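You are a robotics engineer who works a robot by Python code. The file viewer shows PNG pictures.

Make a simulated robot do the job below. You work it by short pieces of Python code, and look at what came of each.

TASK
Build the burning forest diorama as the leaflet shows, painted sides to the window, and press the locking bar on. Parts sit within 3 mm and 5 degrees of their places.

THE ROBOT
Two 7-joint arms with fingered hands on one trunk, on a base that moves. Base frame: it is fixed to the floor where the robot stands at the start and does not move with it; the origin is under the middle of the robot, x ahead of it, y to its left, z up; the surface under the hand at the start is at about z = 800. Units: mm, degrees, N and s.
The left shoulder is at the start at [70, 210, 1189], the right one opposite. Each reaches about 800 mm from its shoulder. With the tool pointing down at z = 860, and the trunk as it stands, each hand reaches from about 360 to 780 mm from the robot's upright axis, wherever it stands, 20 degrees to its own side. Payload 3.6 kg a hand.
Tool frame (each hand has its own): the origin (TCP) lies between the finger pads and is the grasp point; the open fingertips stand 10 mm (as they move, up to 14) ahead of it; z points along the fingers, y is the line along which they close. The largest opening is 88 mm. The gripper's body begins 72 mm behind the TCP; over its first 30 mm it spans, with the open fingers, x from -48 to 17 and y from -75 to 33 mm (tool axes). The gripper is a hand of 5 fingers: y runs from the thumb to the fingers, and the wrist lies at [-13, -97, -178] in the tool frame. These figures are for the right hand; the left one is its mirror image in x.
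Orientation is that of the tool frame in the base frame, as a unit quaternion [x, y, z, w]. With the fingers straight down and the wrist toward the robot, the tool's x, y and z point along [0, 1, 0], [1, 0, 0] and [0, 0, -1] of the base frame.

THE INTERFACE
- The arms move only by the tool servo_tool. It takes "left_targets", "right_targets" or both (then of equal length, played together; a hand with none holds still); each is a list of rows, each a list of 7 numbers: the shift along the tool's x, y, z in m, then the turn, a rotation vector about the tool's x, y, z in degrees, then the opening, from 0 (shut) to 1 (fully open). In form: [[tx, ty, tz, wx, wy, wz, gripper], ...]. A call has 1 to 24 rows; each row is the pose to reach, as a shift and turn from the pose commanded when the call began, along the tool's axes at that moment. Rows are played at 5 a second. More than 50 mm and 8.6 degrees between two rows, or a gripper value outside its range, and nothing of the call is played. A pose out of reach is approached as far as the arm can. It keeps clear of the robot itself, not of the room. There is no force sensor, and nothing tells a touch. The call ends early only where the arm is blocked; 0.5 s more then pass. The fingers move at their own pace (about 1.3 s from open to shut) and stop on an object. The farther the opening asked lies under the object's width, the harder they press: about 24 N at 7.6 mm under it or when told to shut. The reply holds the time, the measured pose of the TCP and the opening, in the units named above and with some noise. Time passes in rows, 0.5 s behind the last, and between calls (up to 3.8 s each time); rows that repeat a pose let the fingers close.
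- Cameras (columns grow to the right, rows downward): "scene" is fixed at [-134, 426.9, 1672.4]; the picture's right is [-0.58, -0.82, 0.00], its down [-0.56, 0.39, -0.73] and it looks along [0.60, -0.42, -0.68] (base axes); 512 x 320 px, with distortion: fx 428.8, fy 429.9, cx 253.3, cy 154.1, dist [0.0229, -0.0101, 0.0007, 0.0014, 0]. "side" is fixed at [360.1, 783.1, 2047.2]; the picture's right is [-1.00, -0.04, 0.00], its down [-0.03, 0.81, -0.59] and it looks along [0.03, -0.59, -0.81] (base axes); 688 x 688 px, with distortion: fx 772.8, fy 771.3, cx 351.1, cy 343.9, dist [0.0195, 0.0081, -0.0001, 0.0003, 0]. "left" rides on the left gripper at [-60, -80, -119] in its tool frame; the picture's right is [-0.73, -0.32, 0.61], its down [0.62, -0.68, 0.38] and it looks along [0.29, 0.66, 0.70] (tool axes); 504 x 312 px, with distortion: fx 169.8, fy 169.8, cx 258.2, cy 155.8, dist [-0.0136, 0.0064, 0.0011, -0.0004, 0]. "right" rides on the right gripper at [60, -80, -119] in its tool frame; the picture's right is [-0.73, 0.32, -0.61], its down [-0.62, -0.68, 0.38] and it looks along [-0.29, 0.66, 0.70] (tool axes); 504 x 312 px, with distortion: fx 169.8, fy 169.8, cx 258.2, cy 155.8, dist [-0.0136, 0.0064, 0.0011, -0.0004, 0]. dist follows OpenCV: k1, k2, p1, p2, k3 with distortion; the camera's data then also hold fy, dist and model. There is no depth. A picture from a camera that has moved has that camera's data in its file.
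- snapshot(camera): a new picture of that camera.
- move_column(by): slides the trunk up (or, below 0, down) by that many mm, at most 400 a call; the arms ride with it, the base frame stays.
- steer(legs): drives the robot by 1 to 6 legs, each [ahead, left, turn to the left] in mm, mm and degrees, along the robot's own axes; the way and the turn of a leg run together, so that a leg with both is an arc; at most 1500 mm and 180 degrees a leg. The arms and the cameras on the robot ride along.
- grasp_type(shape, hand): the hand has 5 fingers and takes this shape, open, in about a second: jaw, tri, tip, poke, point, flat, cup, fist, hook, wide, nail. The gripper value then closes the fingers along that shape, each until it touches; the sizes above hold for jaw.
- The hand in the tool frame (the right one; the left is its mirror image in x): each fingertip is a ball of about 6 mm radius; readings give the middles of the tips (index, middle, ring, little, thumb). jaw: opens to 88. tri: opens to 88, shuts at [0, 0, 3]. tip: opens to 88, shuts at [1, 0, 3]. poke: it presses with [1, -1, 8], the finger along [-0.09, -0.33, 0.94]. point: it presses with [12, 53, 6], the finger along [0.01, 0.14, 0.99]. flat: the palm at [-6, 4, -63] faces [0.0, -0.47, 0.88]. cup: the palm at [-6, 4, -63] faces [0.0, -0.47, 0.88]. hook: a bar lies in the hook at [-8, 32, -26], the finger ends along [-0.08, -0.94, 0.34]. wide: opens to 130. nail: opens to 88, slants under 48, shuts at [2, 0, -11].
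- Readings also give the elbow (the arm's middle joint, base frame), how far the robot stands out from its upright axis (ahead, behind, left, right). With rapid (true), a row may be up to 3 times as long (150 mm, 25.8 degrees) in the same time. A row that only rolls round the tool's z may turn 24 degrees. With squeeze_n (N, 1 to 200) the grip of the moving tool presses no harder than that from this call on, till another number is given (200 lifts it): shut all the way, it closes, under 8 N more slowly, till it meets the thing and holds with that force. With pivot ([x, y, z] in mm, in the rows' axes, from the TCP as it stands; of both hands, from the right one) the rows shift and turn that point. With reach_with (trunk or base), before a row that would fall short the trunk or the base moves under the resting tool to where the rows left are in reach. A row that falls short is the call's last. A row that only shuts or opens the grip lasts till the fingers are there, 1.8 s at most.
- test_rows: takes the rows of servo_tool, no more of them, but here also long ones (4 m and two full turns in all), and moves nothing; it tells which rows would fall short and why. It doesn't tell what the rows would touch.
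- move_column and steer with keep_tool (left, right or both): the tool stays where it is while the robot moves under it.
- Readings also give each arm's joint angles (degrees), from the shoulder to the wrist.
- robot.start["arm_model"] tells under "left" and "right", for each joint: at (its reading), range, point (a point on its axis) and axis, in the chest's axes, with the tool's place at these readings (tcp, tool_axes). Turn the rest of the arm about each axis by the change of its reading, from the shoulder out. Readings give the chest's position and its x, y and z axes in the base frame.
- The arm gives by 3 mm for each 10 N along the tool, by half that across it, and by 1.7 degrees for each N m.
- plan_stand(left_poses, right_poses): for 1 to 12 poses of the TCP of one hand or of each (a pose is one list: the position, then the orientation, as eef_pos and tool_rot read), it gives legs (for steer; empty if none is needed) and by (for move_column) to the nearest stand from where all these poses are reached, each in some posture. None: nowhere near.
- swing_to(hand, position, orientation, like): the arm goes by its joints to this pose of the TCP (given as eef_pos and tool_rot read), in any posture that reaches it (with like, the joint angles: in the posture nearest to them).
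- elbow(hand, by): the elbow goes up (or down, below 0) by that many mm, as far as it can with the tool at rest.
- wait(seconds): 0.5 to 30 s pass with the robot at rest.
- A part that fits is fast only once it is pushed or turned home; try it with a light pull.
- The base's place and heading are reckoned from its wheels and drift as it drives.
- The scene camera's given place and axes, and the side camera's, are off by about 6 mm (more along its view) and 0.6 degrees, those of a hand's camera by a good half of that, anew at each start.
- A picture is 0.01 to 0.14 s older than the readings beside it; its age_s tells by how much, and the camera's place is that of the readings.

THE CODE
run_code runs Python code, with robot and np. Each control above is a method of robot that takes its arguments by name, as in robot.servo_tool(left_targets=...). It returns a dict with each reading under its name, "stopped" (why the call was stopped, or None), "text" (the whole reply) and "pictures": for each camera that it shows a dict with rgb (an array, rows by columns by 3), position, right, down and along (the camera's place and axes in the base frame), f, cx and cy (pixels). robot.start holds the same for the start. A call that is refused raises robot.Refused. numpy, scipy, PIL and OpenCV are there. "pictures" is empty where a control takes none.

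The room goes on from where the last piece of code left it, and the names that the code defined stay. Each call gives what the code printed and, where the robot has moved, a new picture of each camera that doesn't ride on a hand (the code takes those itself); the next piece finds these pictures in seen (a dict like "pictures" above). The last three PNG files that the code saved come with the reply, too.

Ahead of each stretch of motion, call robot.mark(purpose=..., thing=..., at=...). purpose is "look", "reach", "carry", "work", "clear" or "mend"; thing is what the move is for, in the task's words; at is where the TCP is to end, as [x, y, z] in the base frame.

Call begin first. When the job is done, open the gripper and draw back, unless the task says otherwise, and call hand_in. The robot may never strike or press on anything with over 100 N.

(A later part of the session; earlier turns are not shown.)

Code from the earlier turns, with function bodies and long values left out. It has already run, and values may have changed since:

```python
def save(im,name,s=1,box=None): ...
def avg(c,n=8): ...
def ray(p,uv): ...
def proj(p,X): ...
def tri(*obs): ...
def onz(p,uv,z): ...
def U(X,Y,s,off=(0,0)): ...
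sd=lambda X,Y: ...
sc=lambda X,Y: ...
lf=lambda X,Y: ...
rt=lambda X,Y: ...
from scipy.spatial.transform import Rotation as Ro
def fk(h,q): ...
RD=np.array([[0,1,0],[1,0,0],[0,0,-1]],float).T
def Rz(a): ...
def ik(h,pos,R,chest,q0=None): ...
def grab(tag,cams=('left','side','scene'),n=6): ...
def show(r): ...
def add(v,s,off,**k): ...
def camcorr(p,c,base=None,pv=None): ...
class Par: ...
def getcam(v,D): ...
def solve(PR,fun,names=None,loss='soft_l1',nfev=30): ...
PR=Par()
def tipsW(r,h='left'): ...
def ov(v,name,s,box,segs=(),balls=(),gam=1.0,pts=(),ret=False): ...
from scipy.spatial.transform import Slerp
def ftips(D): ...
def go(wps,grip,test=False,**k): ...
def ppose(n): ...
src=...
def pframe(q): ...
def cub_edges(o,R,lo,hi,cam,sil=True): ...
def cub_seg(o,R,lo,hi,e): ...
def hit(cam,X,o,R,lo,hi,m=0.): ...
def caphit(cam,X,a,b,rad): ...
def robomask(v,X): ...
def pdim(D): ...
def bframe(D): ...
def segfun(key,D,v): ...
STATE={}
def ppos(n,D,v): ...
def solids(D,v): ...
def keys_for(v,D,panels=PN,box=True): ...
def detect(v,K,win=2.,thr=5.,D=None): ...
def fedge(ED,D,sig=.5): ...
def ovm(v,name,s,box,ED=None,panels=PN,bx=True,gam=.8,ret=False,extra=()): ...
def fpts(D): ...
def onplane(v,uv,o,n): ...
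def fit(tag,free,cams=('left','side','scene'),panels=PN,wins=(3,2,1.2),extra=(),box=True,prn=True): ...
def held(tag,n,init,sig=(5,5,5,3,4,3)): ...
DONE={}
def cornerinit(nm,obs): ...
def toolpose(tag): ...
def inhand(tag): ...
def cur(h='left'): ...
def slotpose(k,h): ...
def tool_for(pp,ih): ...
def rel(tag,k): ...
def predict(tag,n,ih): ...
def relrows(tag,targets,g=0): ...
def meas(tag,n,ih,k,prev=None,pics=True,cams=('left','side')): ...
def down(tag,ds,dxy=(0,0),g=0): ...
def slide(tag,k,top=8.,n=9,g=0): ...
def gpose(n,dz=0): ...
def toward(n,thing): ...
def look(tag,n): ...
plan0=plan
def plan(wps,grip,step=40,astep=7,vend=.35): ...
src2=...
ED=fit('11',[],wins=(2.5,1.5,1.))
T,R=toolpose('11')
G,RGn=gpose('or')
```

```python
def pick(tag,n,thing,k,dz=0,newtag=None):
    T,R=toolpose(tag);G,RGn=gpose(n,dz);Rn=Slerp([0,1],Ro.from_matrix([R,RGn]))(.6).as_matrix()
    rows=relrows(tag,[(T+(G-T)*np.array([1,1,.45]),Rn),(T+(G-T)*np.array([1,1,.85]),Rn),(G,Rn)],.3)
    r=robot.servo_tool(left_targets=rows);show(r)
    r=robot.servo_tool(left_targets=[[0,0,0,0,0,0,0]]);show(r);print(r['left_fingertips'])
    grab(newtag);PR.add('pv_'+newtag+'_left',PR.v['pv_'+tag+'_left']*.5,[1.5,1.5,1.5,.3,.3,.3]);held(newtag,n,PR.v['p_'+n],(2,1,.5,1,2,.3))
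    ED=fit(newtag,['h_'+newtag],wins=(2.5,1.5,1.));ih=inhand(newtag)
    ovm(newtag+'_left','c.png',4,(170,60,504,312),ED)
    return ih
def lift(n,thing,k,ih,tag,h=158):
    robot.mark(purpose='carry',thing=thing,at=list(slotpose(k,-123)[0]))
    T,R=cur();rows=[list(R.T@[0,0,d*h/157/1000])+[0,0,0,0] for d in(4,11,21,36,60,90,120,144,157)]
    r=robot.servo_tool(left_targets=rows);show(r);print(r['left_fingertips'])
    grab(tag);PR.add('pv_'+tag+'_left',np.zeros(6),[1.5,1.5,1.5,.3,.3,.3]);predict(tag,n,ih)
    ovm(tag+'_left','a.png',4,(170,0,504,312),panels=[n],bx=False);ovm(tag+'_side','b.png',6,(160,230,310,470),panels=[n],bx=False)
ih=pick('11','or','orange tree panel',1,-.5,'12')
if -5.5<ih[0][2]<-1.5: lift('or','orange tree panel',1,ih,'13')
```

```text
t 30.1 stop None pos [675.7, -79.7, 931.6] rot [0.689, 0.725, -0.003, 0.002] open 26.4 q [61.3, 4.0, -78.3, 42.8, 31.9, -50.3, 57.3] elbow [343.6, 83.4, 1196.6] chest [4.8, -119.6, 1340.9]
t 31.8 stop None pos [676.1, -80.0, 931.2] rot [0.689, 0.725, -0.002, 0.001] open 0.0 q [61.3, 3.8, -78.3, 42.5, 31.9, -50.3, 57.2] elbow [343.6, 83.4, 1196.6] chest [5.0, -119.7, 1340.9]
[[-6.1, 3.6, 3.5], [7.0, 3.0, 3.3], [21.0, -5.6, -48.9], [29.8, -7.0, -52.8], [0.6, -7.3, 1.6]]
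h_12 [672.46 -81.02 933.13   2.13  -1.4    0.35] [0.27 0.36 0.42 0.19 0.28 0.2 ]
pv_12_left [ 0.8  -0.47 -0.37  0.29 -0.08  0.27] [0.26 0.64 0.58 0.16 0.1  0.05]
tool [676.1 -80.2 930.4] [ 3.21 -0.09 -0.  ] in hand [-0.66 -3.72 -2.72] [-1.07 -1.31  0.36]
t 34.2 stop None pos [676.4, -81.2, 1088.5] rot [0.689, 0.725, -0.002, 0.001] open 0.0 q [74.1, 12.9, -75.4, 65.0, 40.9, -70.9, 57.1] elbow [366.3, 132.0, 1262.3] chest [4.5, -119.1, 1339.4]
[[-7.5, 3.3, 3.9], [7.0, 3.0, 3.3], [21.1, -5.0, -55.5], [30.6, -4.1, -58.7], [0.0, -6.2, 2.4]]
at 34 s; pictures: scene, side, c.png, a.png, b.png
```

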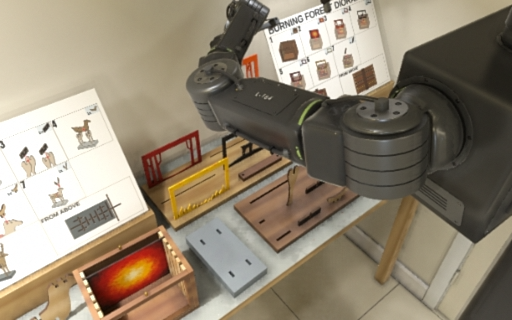

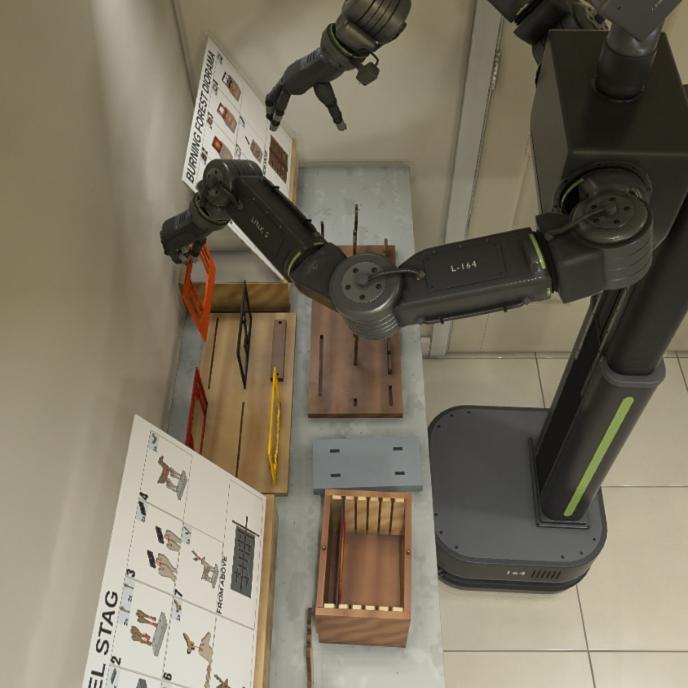

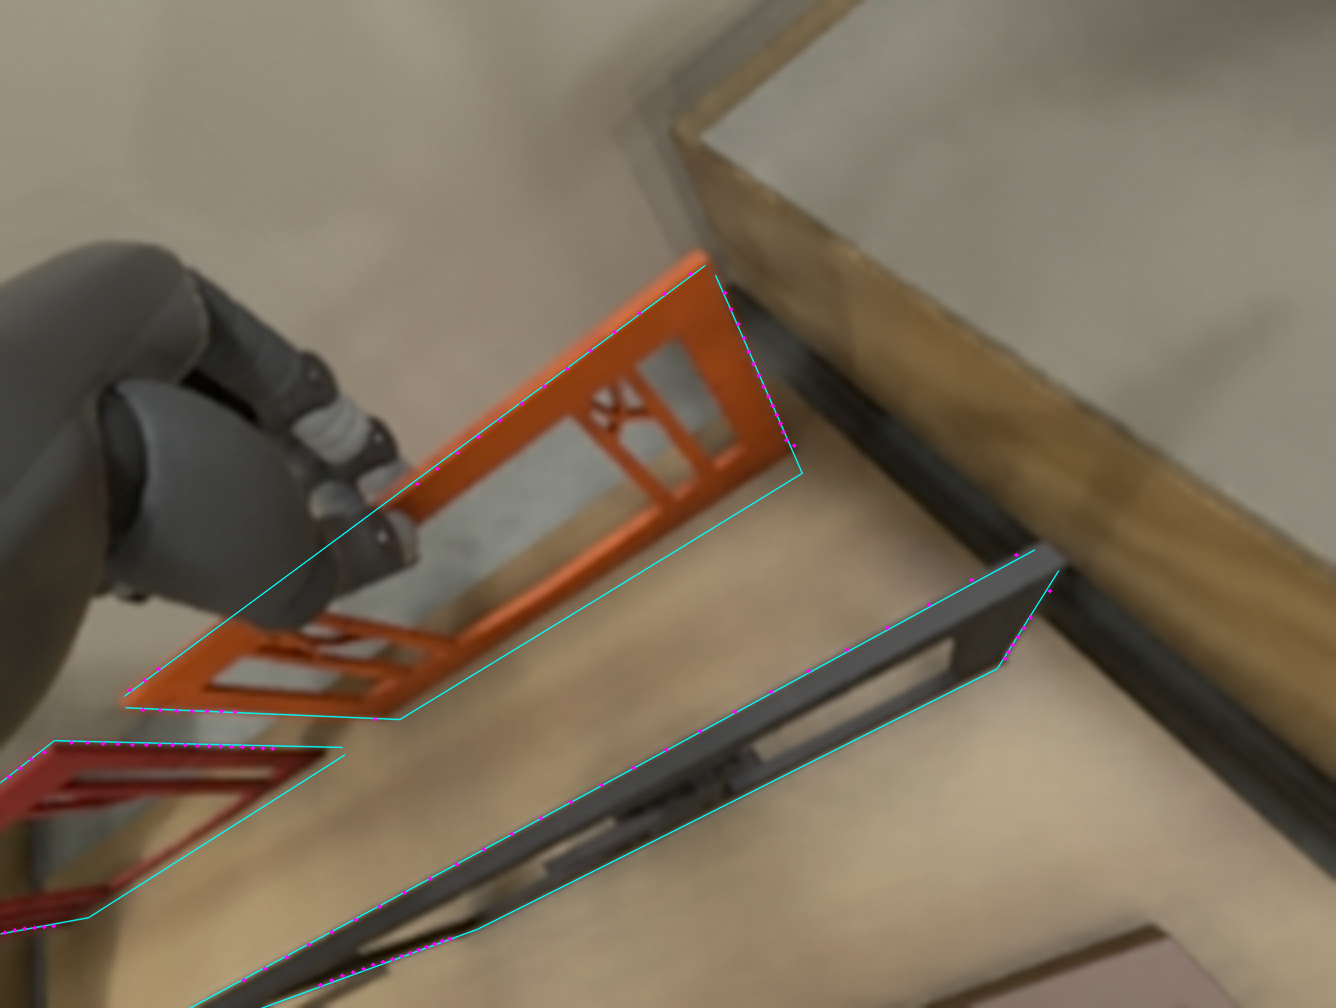

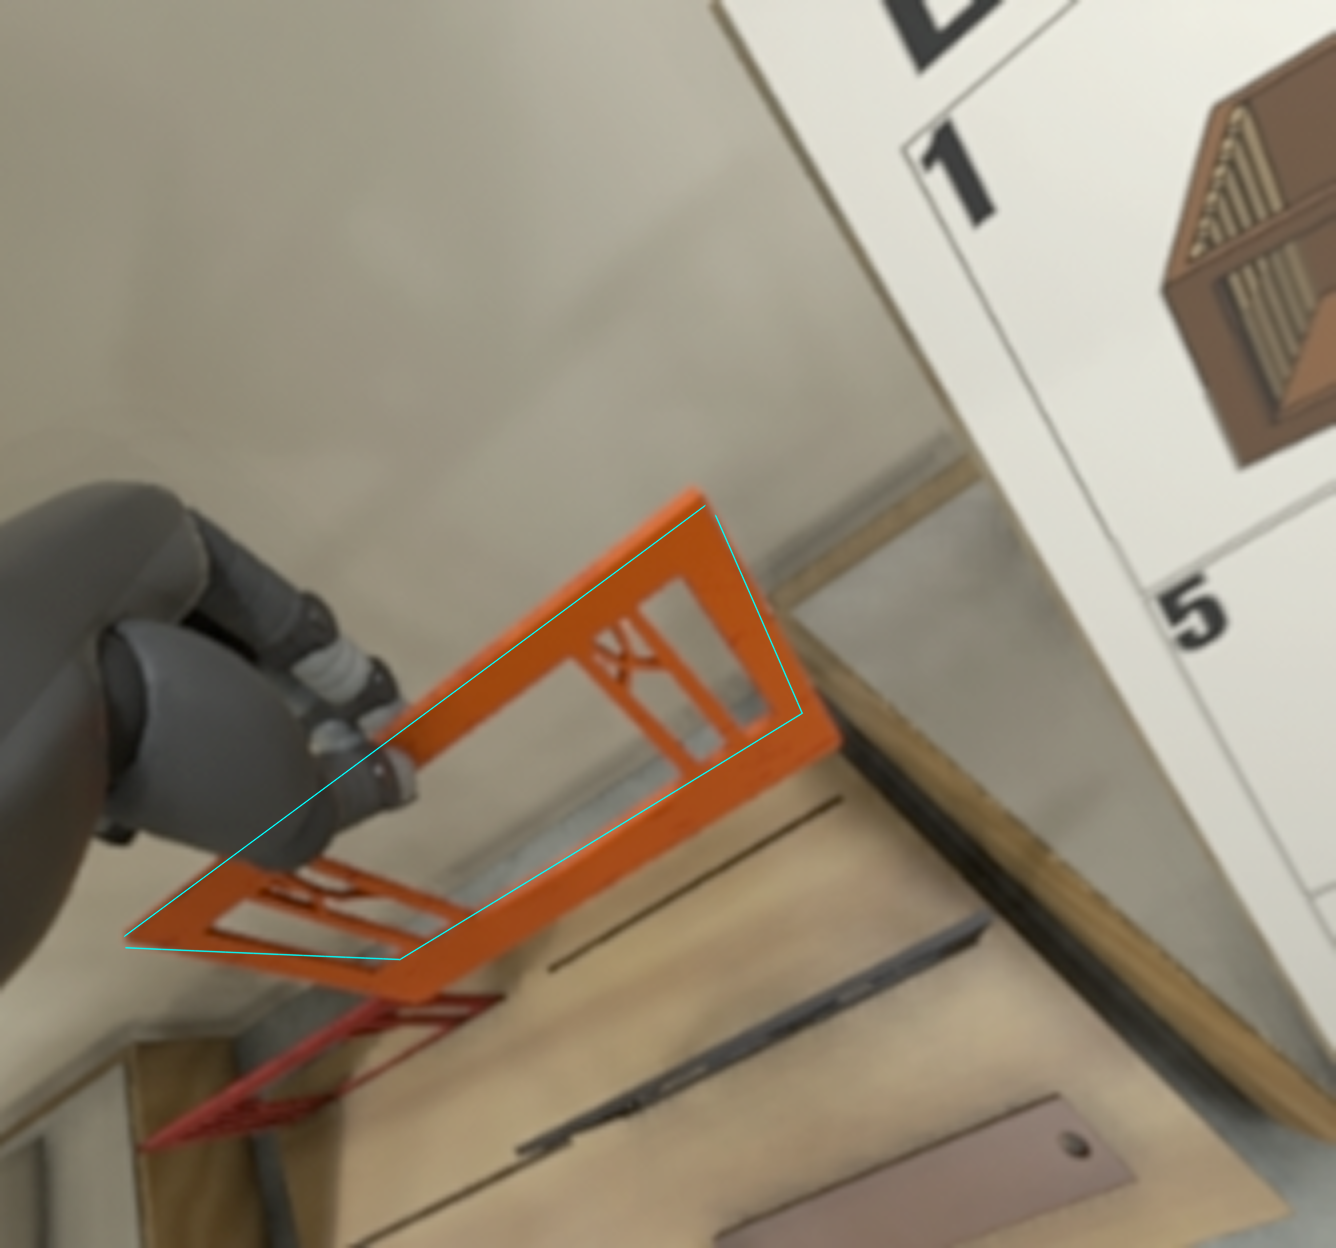

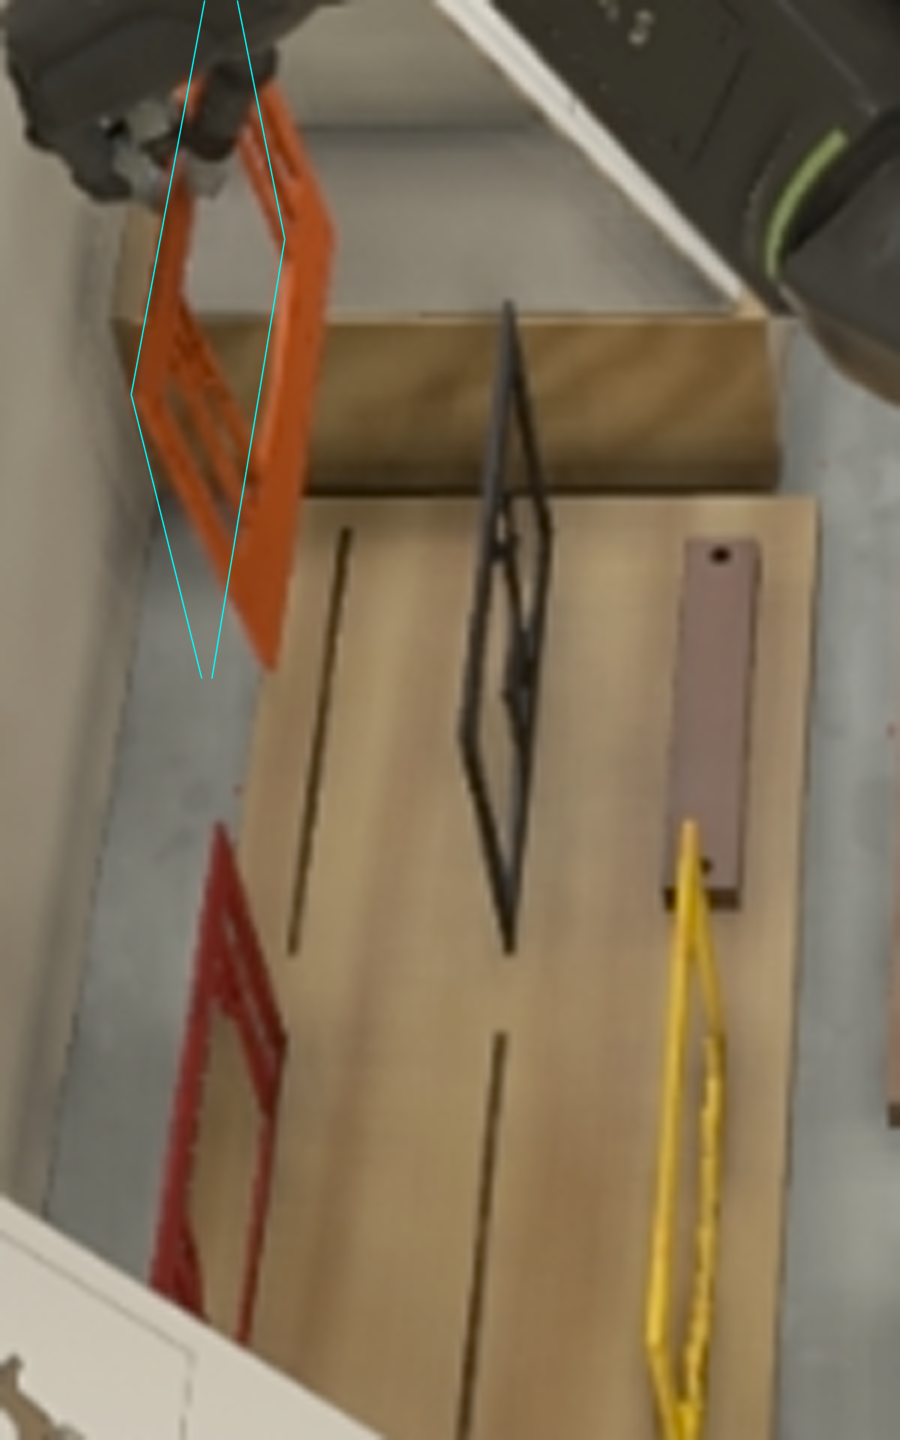

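```python
PR.prior['pdim']=(np.array([168.9,128.3,2.95]),np.array([.1,.3,.05]))
def hfit(tag,n,L,S={},sbox=(160,230,310,470),ss=6):
    PR.prior['h_'+tag]=(PR.v['h_'+tag].copy(),np.array([6,6,6,6,10,6.]))
    cornerinit('h_'+tag,[(tag+'_left',k,U(*xy,4,(170,0))) for k,xy in L.items()]+[(tag+'_side',k,U(*xy,ss,sbox[:2])) for k,xy in S.items()])
    ED=fit(tag,['h_'+tag],wins=(2,1.2,1.));ih=inhand(tag)
    ovm(tag+'_left','a.png',4,(170,0,504,312),ED,panels=[n],bx=False);ovm(tag+'_side','b.png',ss,sbox,ED,panels=[n],bx=False)
    return ih
ih=hfit('13','or',dict(TR=(702,490),BR=(842,742),BL=(420,1003),TL=(123,940)),dict(TL=(140,400),BL=(272,672),BR=(334,235)))
```

```text
[ 675.9  -82.5 1091.8    3.1    7.1   -0.3] [168.90605949 128.33984681   2.95      ]
h_13 [ 675.9   -81.75 1091.14    2.89    7.06   -0.65] [0.37 0.7  0.84 0.12 0.13 0.21]
pv_13_left [-0.56  0.47 -0.48 -0.01  0.21  0.02] [0.55 0.91 0.84 0.17 0.11 0.06]
tool [ 677.   -80.4 1087.5] [ 3.05  0.17 -0.26] in hand [-1.32 -1.22 -3.63] [-0.13  6.89 -0.39]
at 34 s; pictures: a.png, b.png
```

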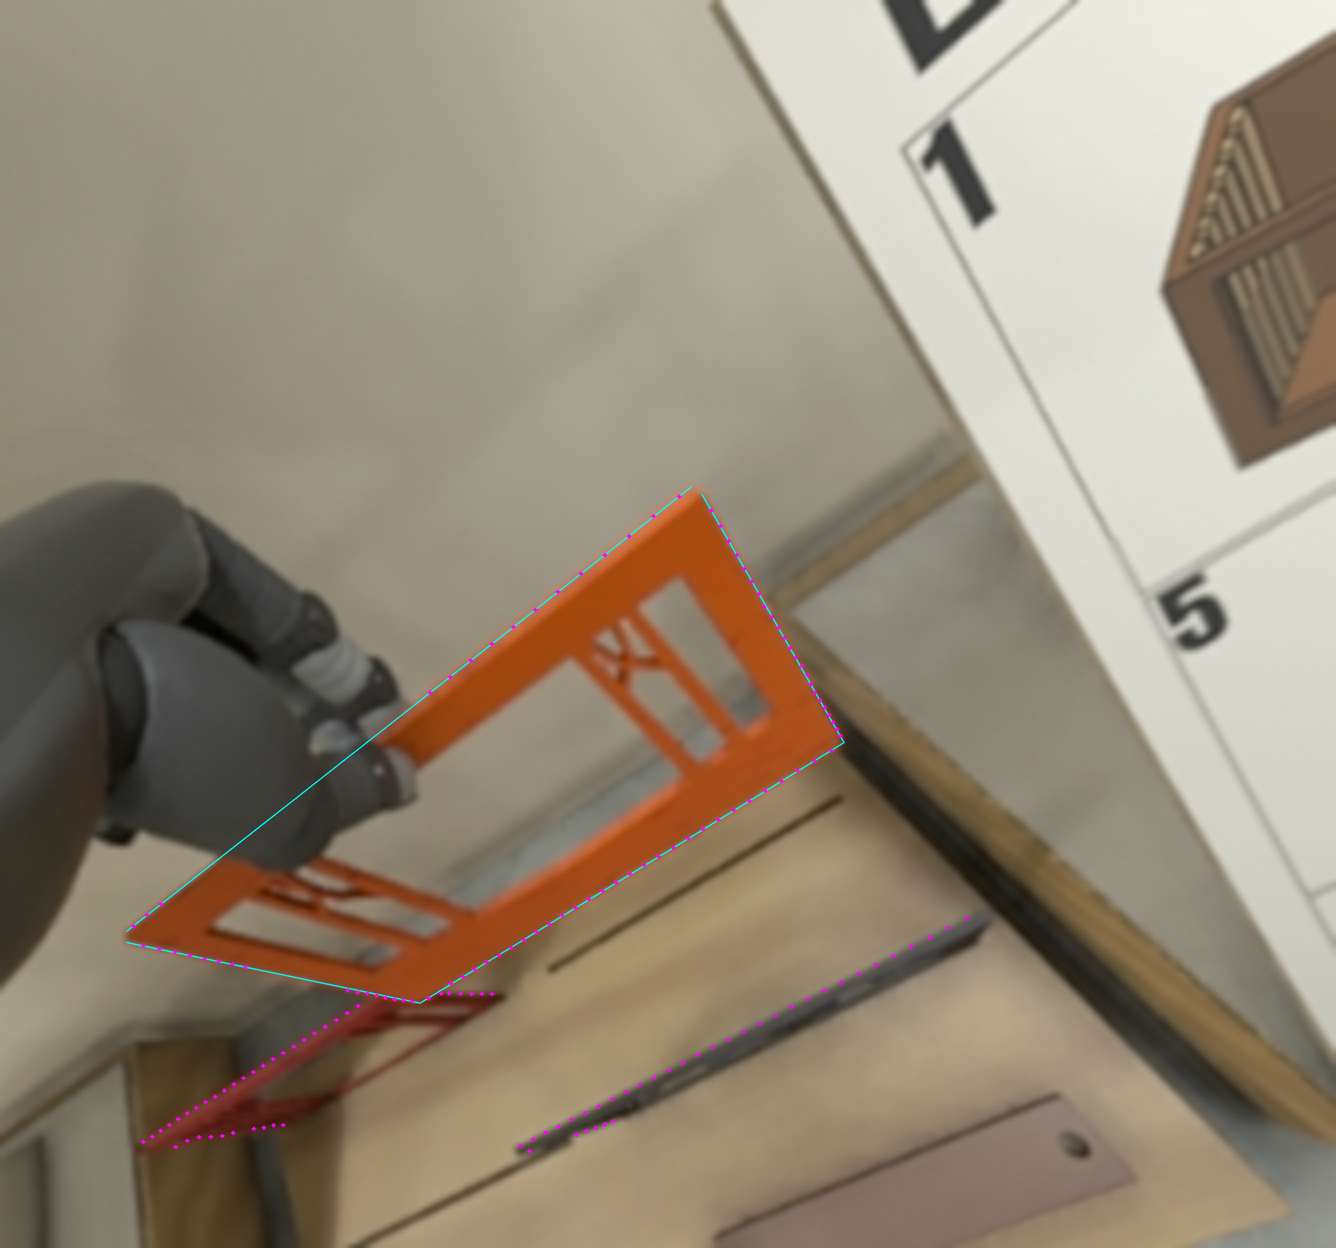

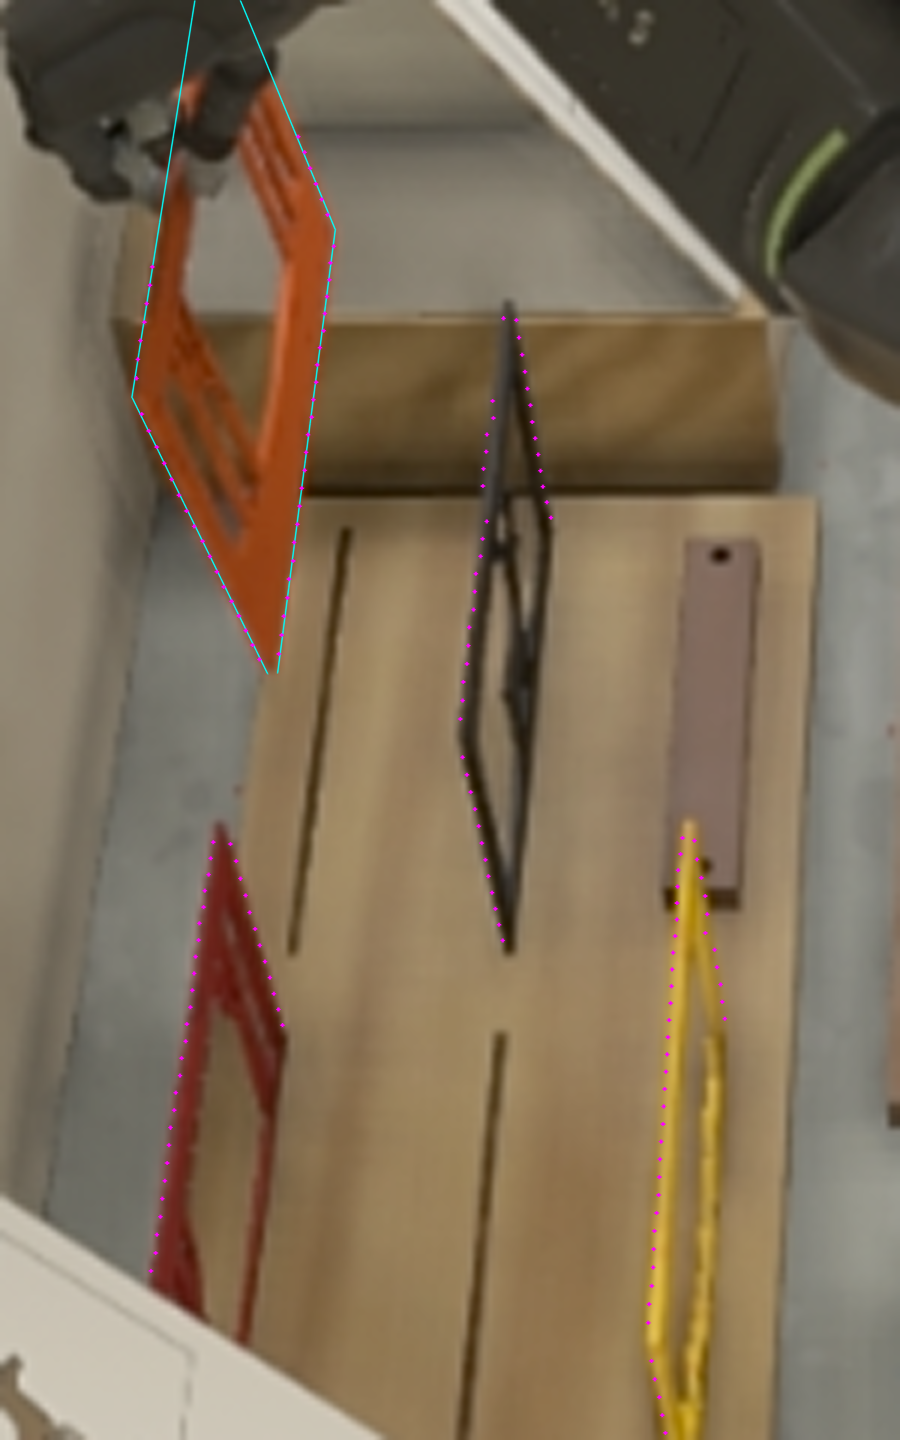

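```python
def carry(n,k,ih,via,tag,comp=(1.5,1,0)):
    Tt,Rt=tool_for(slotpose(k,7),ih);Tt=Tt+comp
    wps=[(np.array(via,float),Rt),(Tt+[10,-30,14],Rt),(Tt,Rt)]
    rows=plan(wps,0,step=36);t=robot.test_rows(left_targets=rows)['text'];print(len(rows),t[:300])
    if not t.startswith('every'): return
    r=robot.servo_tool(left_targets=rows);show(r);print(r['left_fingertips'])
    return meas(tag,n,ih,k)
ih=carry('or',1,ih,(505,130,1096),'14',(2,1.5,1))
```

```text
20 every row is in reach
left fingertips at the last pose, as now bent (base frame): [[390.0, 352.0, 1076.0], [390.0, 366.0, 1077.0], [375.0, 380.0, 1133.0], [374.0, 390.0, 1137.0], [381.0, 359.0, 1077.0]]
t 39.4 stop None pos [385.0, 357.8, 1080.9] rot [0.707, 0.705, 0.043, 0.04] open 0.0 q [55.8, 109.6, -83.4, 119.3, 63.9, -20.3, 29.5] elbow [9.0, 387.2, 1385.6] chest [1.6, -116.7, 1339.4]
[[-7.4, 3.2, 3.4], [8.5, 2.7, 3.1], [21.2, -4.5, -54.9], [30.6, -4.1, -58.7], [0.0, -6.2, 2.4]]
h_14 [ 385.18  357.3  1083.45    0.22    1.55    0.27] [0.16 0.29 0.35 0.1  0.09 0.16]
pv_14_left [-0.21 -0.72  1.54  0.22  0.02 -0.12] [0.28 0.3  0.23 0.06 0.06 0.02]
tool [ 386.3  358.5 1080.6] [-0.33 -6.7   0.42] in hand [-1.2  -0.81 -3.  ] [ 0.49  8.25 -0.1 ]
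BL [-2.12  3.96 10.56]  BR [-0.84  3.97  9.78]  Bmid [-1.48  3.96 10.17]  Tmid [  1.99   3.39 138.46]
at 39 s; pictures: scene, side, a.png, b.png
```

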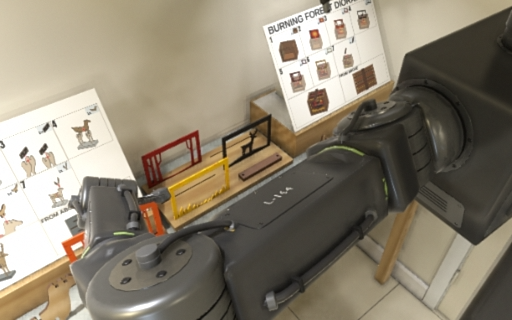

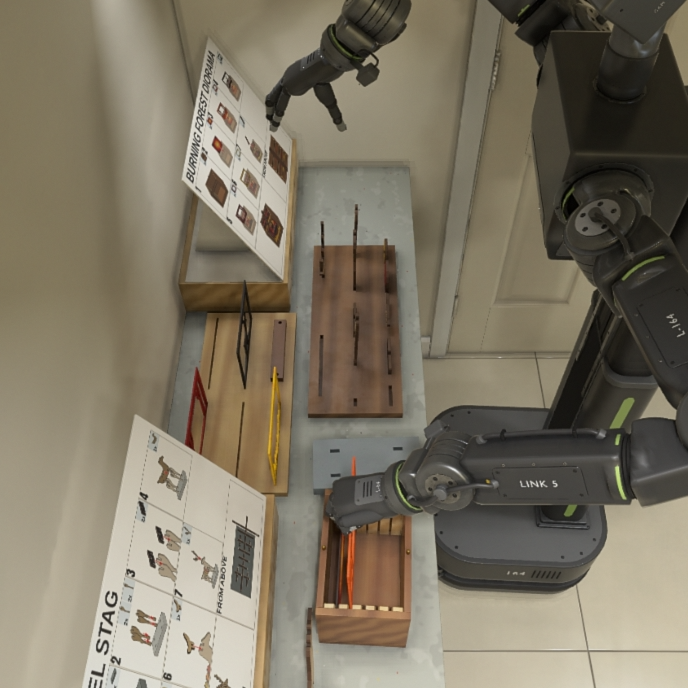

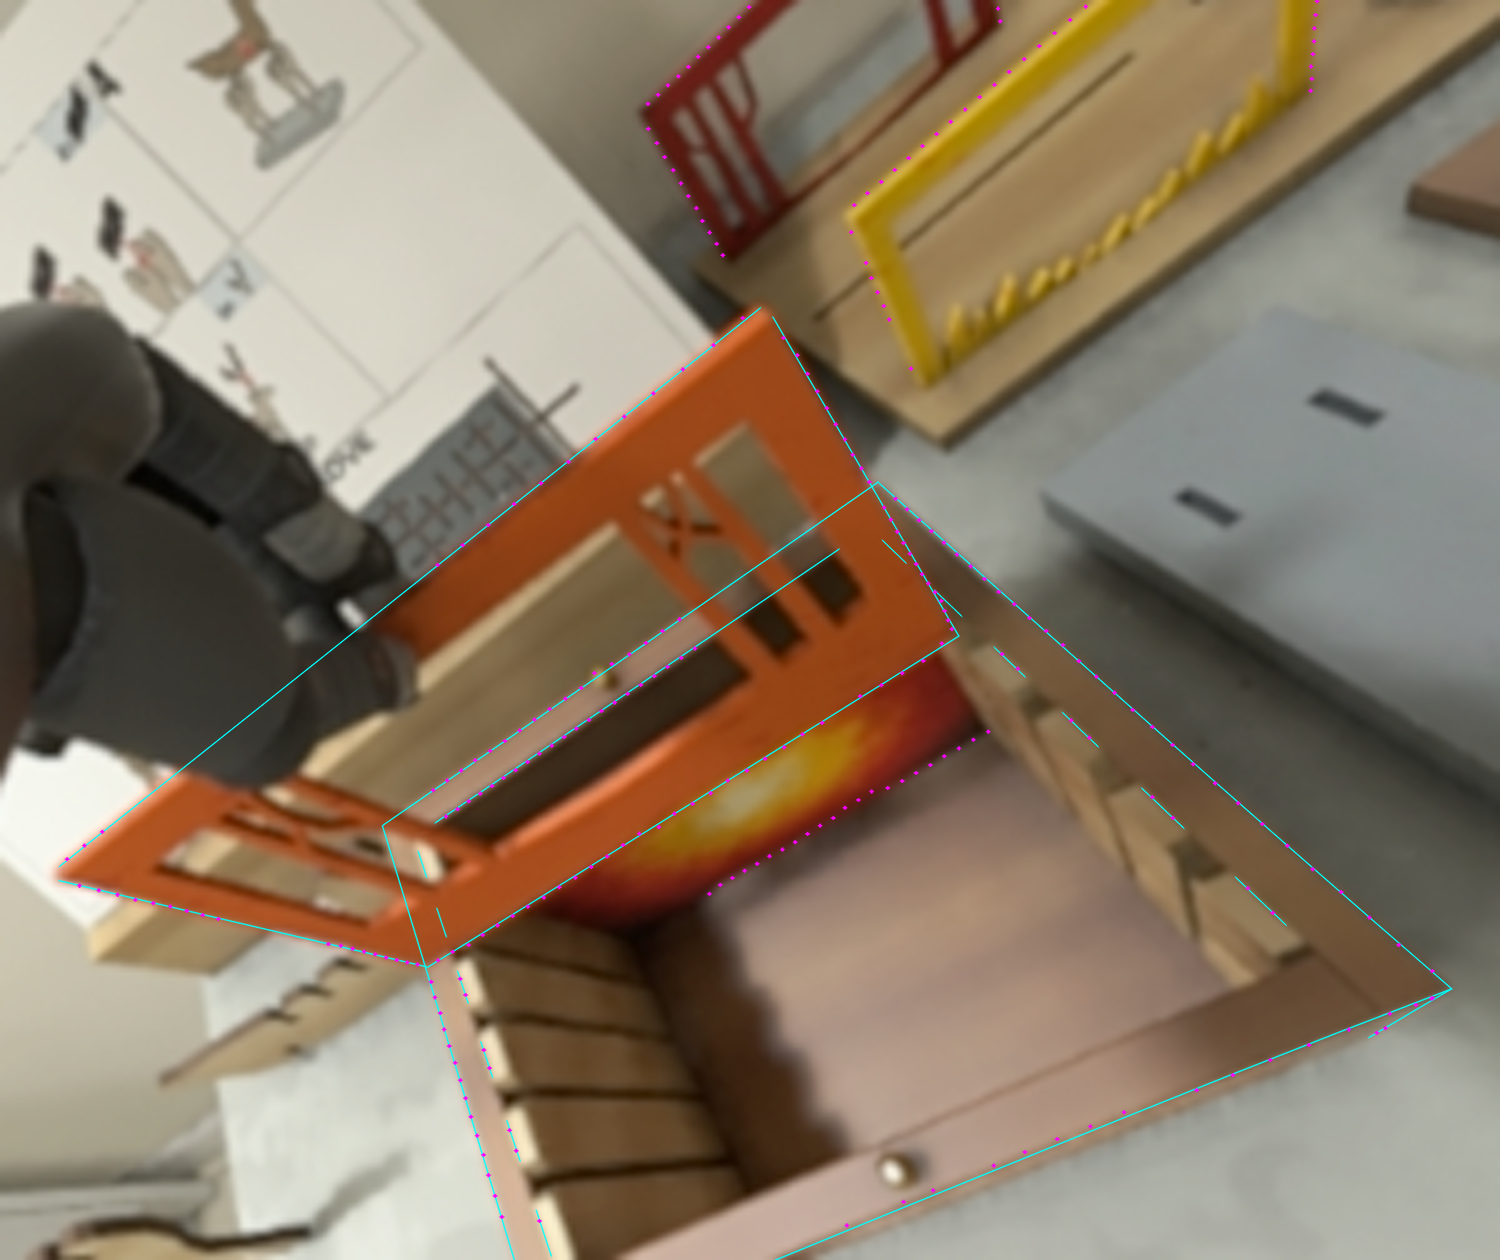

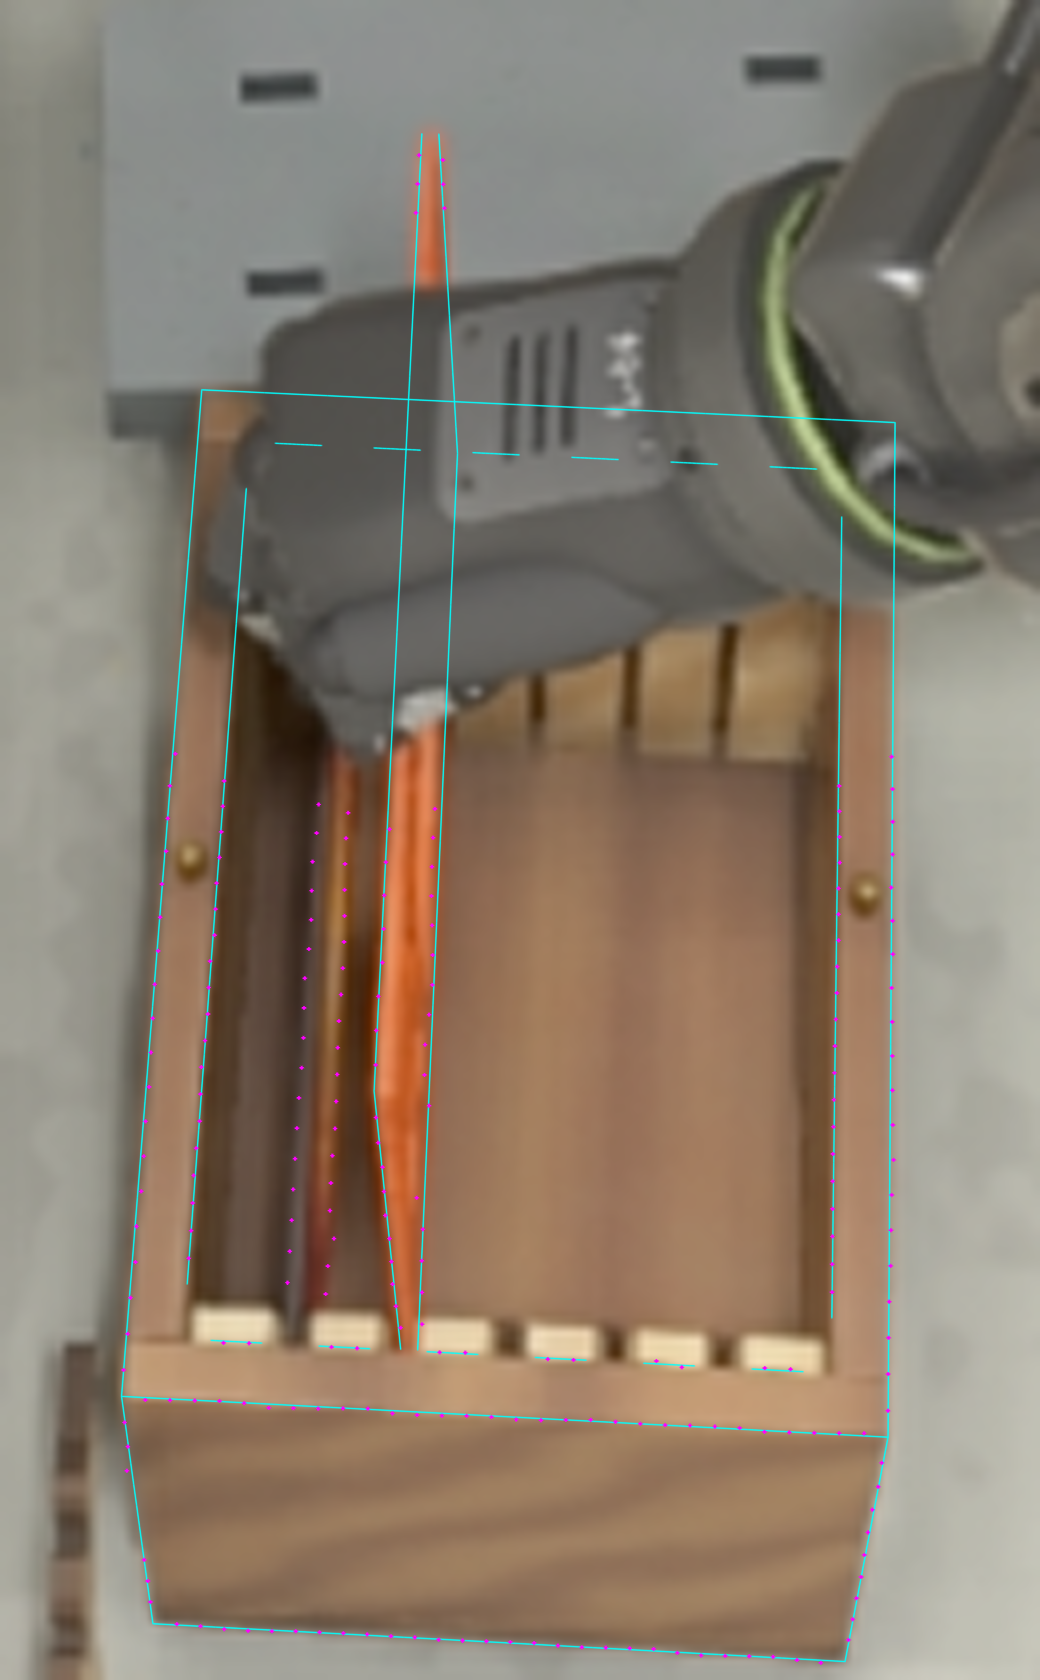

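```python
def align(tag,n,k,ih,new,h=3.):
    q=PR.v['h_'+tag];a,Q=ih;Q=Q@Ro.from_euler('y',.17*q[4],degrees=True).as_matrix()   # the lean in the soft pinch grows as gravity's pull on it goes
    r=robot.servo_tool(left_targets=relrows(tag,[tool_for(slotpose(k,h),(a,Q))]));show(r)
    return meas(new,n,(a,Q),k,tag)
ih=align('14','or',1,ih,'15')
```

```text
t 40.2 stop None pos [383.9, 356.2, 1073.7] rot [0.71, 0.701, 0.053, 0.051] open 0.0 q [57.9, 109.6, -87.3, 119.8, 57.5, -17.6, 34.1] elbow [6.4, 387.5, 1379.3] chest [1.4, -116.7, 1339.4]
h_15 [ 383.41  353.78 1076.42   -0.4    -0.11    0.23] [0.17 0.27 0.34 0.1  0.09 0.16]
pv_15_left [-0.29 -0.46  1.35  0.23  0.03 -0.04] [0.26 0.26 0.22 0.05 0.05 0.02]
tool [ 384.7  354.9 1073.5] [-0.89 -8.54  0.42] in hand [-1.12 -0.8  -3.05] [ 0.43  8.43 -0.12]
BL [0.74 0.38 3.42]  BR [0.23 0.38 2.75]  Bmid [0.49 0.38 3.09]  Tmid [  0.23  -0.13 131.42]
at 40 s; pictures: scene, side, a.png, b.png
```

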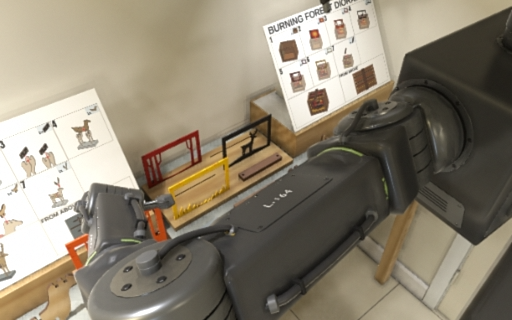

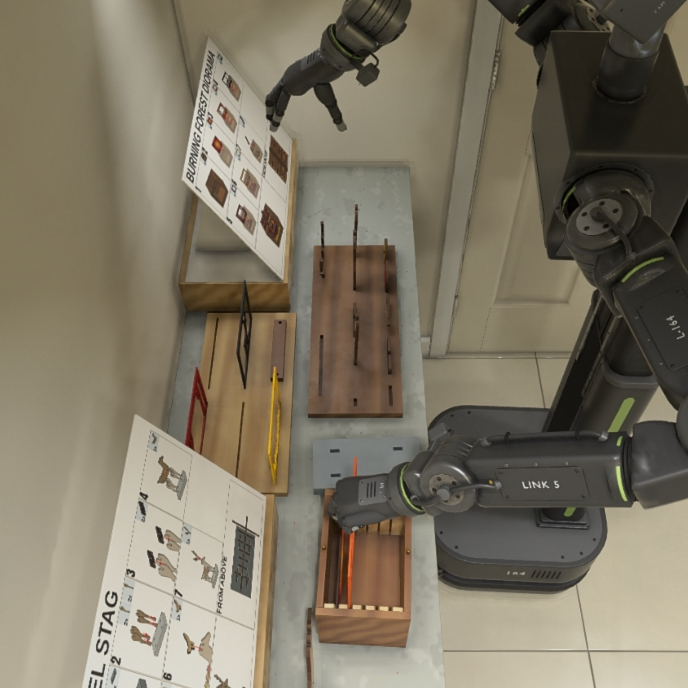

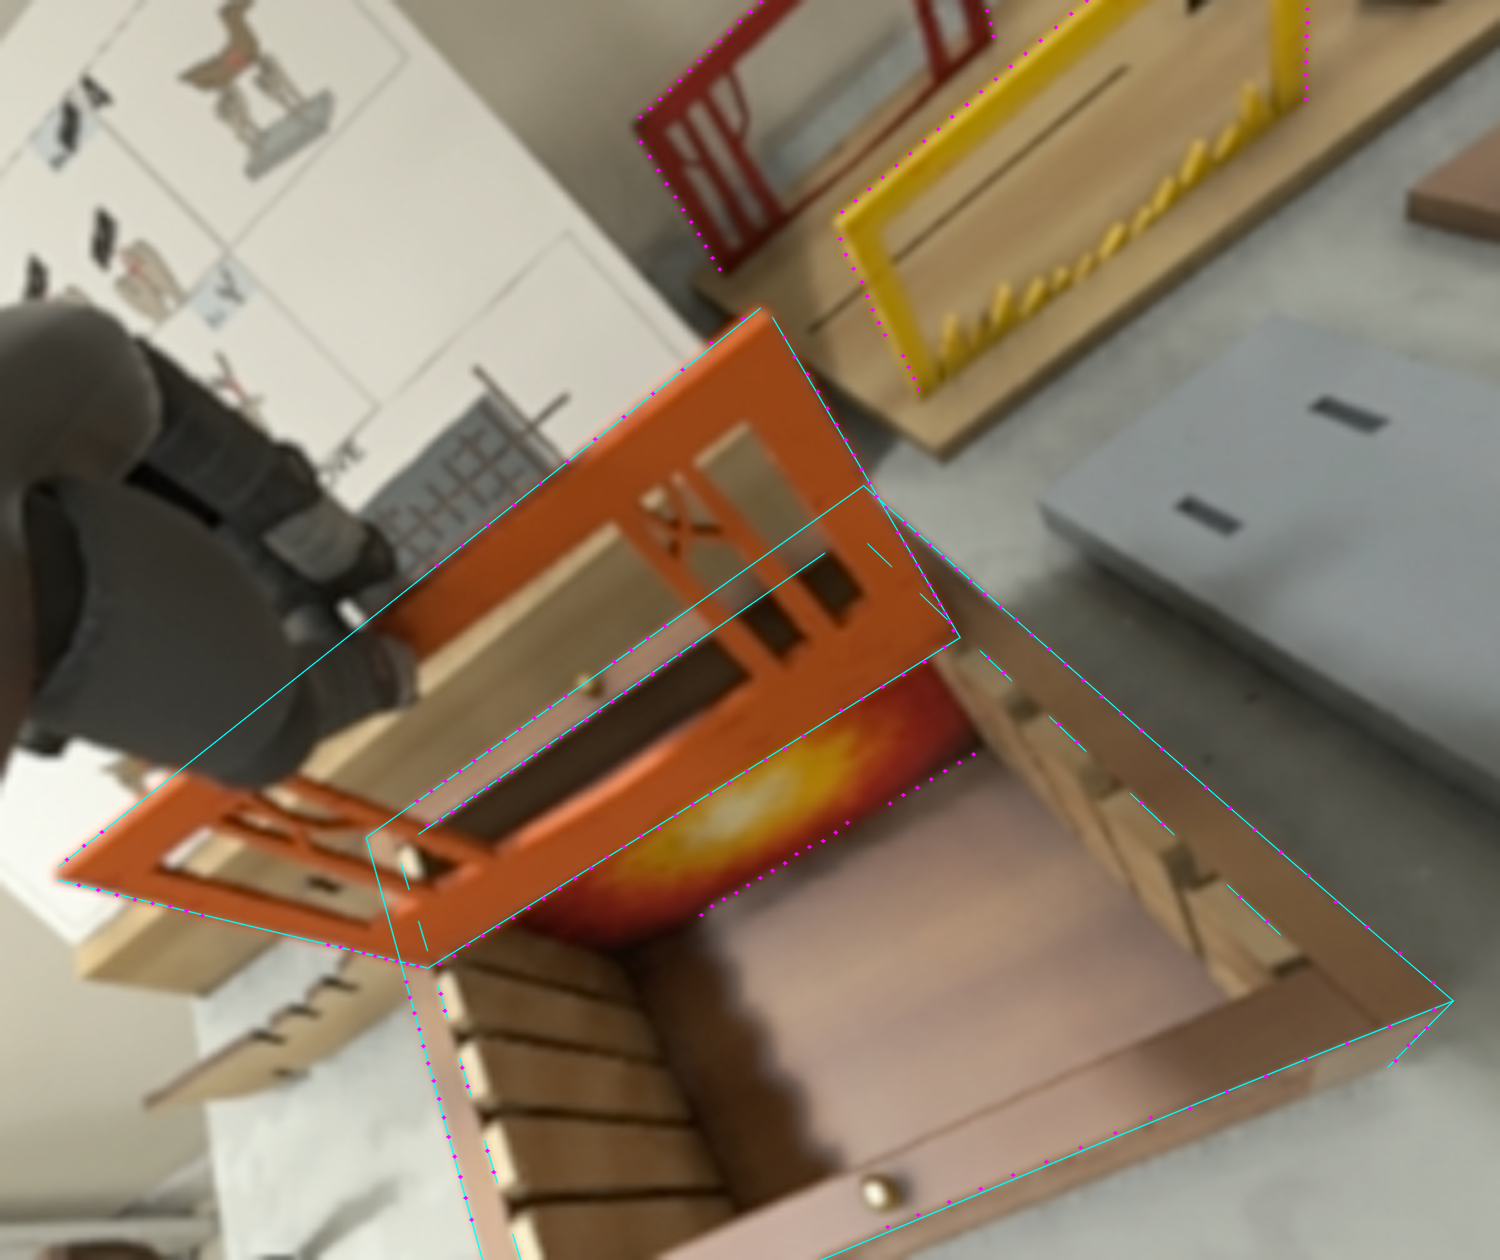

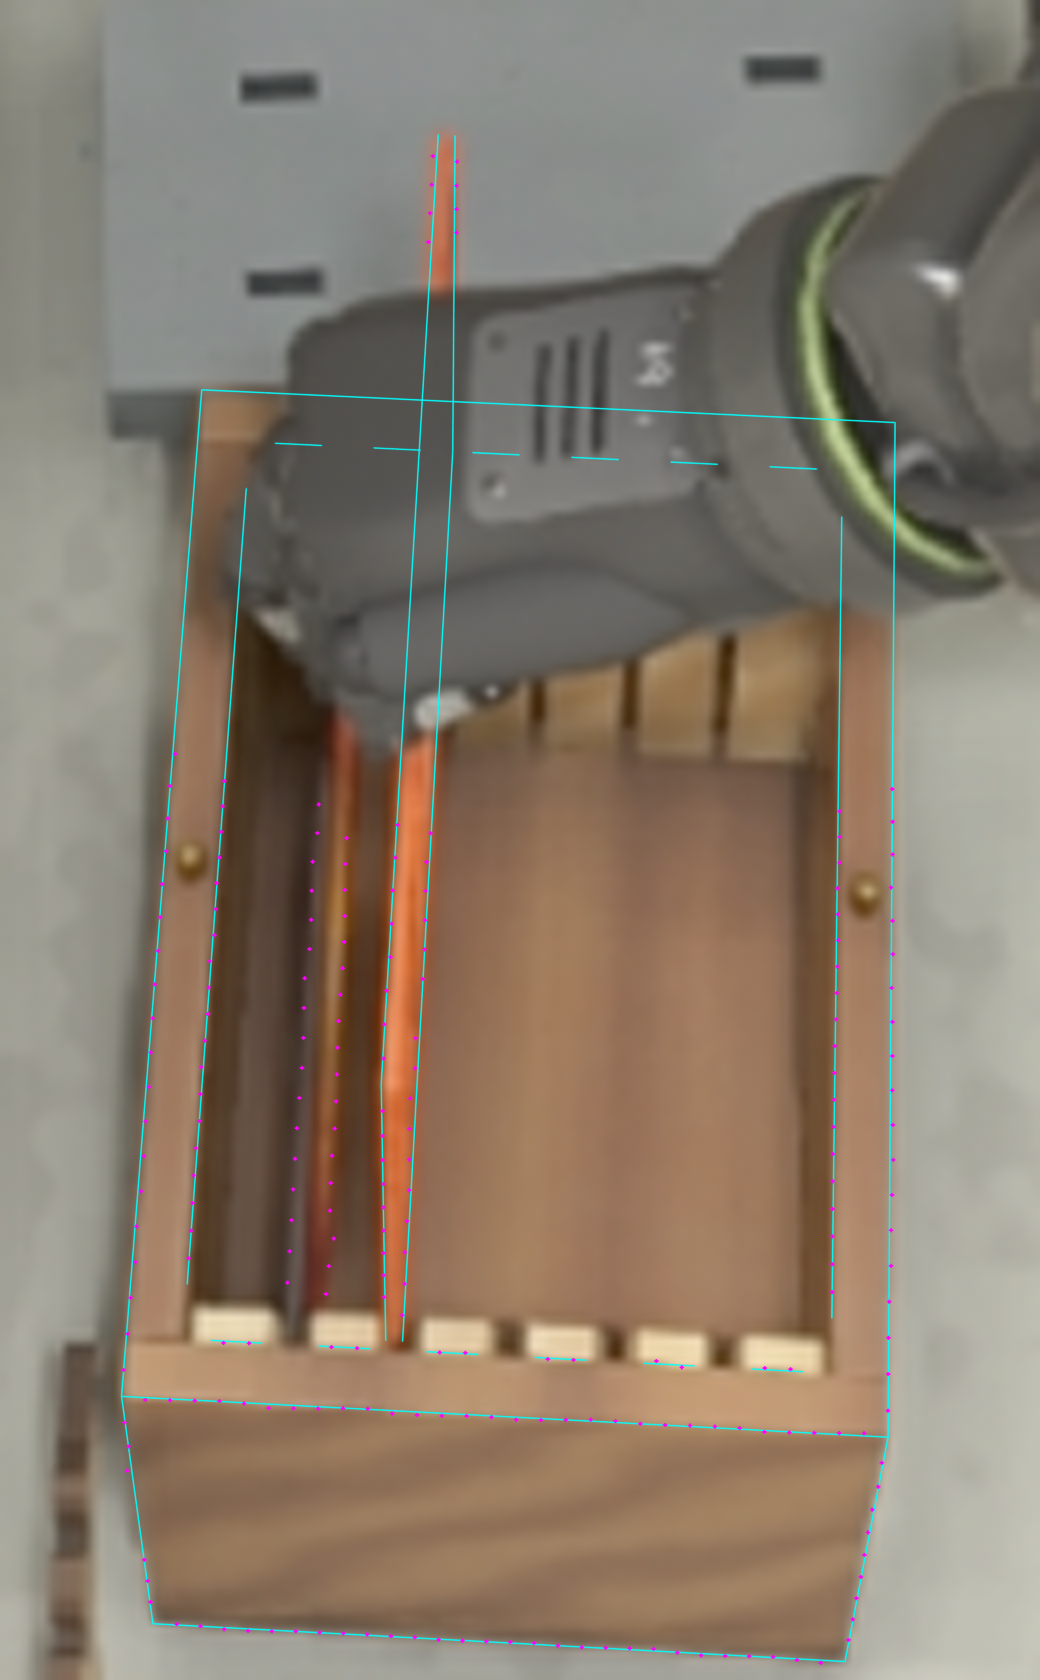

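```python
def boff(tag,k):
    o,Rp=pframe(PR.v['h_'+tag]);b,Rb=bframe(PR.v);return Rb.T@(o+Rp@[0,0,-PR.v['pdim'][1]]-b)-[(2-k)*19.,0,0]
def insert(tag,n,k,ih,t1,t2,top=8.):
    e=boff(tag,k)
    r=robot.servo_tool(left_targets=down(tag,[2,4.5,8,12,18],-e[:2]));show(r);print(r['left_fingertips'])
    ih2=meas(t1,n,ih,k,tag);e2=boff(t1,k)
    dang=np.degrees(Ro.from_matrix(ih[1].T@ih2[1]).magnitude())
    print('slip',(ih2[0]-ih[0]).round(2),round(dang,2))
    if not(e2[2]<-12 and np.abs(e2[:2]).max()<1.3 and dang<1.6 and np.abs(ih2[0]-ih[0]).max()<1.5): print('NOT SLIDING');return ih2
    r=robot.servo_tool(left_targets=slide(t1,k,top));show(r);print(r['left_fingertips'])
    return meas(t2,n,ih2,k,t1)
ih=insert('15','or',1,ih,'16','17',7.5)
```

```text
t 41.7 stop None pos [385.0, 355.4, 1054.2] rot [0.71, 0.7, 0.053, 0.052] open 0.0 q [60.4, 107.7, -92.3, 118.5, 50.5, -16.6, 39.4] elbow [12.5, 397.6, 1371.7] chest [1.7, -116.6, 1339.4]
[[-7.0, 2.9, 4.4], [8.5, 2.7, 3.1], [21.2, -4.5, -54.9], [30.6, -4.1, -58.7], [-0.7, -6.1, 1.8]]
h_16 [ 383.96  353.17 1057.68   -0.52    0.43    0.19] [0.17 0.26 0.32 0.11 0.1  0.17]
pv_16_left [-0.49 -0.6   0.06  0.16  0.02 -0.11] [0.23 0.25 0.2  0.05 0.05 0.02]
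tool [ 385.2  354.2 1054.6] [-0.88 -8.43  0.4 ] in hand [-1.05 -0.74 -3.18] [ 0.3   8.86 -0.16]
BL [  0.26  -0.31 -15.38]  BR [ -0.61  -0.31 -15.93]  Bmid [ -0.17  -0.31 -15.65]  Tmid [  0.79  -0.73 112.68]  
slip [ 0.06  0.06 -0.14] 0.46
t 43.9 stop None pos [384.6, 354.6, 948.5] rot [0.709, 0.701, 0.053, 0.052] open 0.0 q [96.3, 97.6, -141.1, 106.7, -0.4, -11.7, 83.8] elbow [51.2, 398.8, 1314.9] chest [1.8, -116.6, 1339.4]
[[-7.0, 2.9, 4.4], [8.5, 2.7, 3.1], [21.2, -4.5, -54.9], [30.6, -4.1, -58.7], [-0.7, -6.1, 1.8]]
h_17 [383.45 353.58 953.9   -0.26   0.51  -0.  ] [0.21 0.26 0.32 0.18 0.1  0.31]
pv_17_left [ 0.35 -1.14  1.52  0.19 -0.04 -0.03] [0.1  0.13 0.12 0.05 0.04 0.02]
tool [384.7 354.6 950.1] [-0.82 -8.42  0.34] in hand [-0.99 -0.71 -3.92] [ 0.51  8.93 -0.26]
BL [  -0.82   -0.33 -119.43]  BR [  -0.93   -0.33 -119.43]  Bmid [  -0.88   -0.33 -119.43]  Tmid [ 0.27 -0.33  8.91]
at 44 s; pictures: scene, side, a.png, b.png
```

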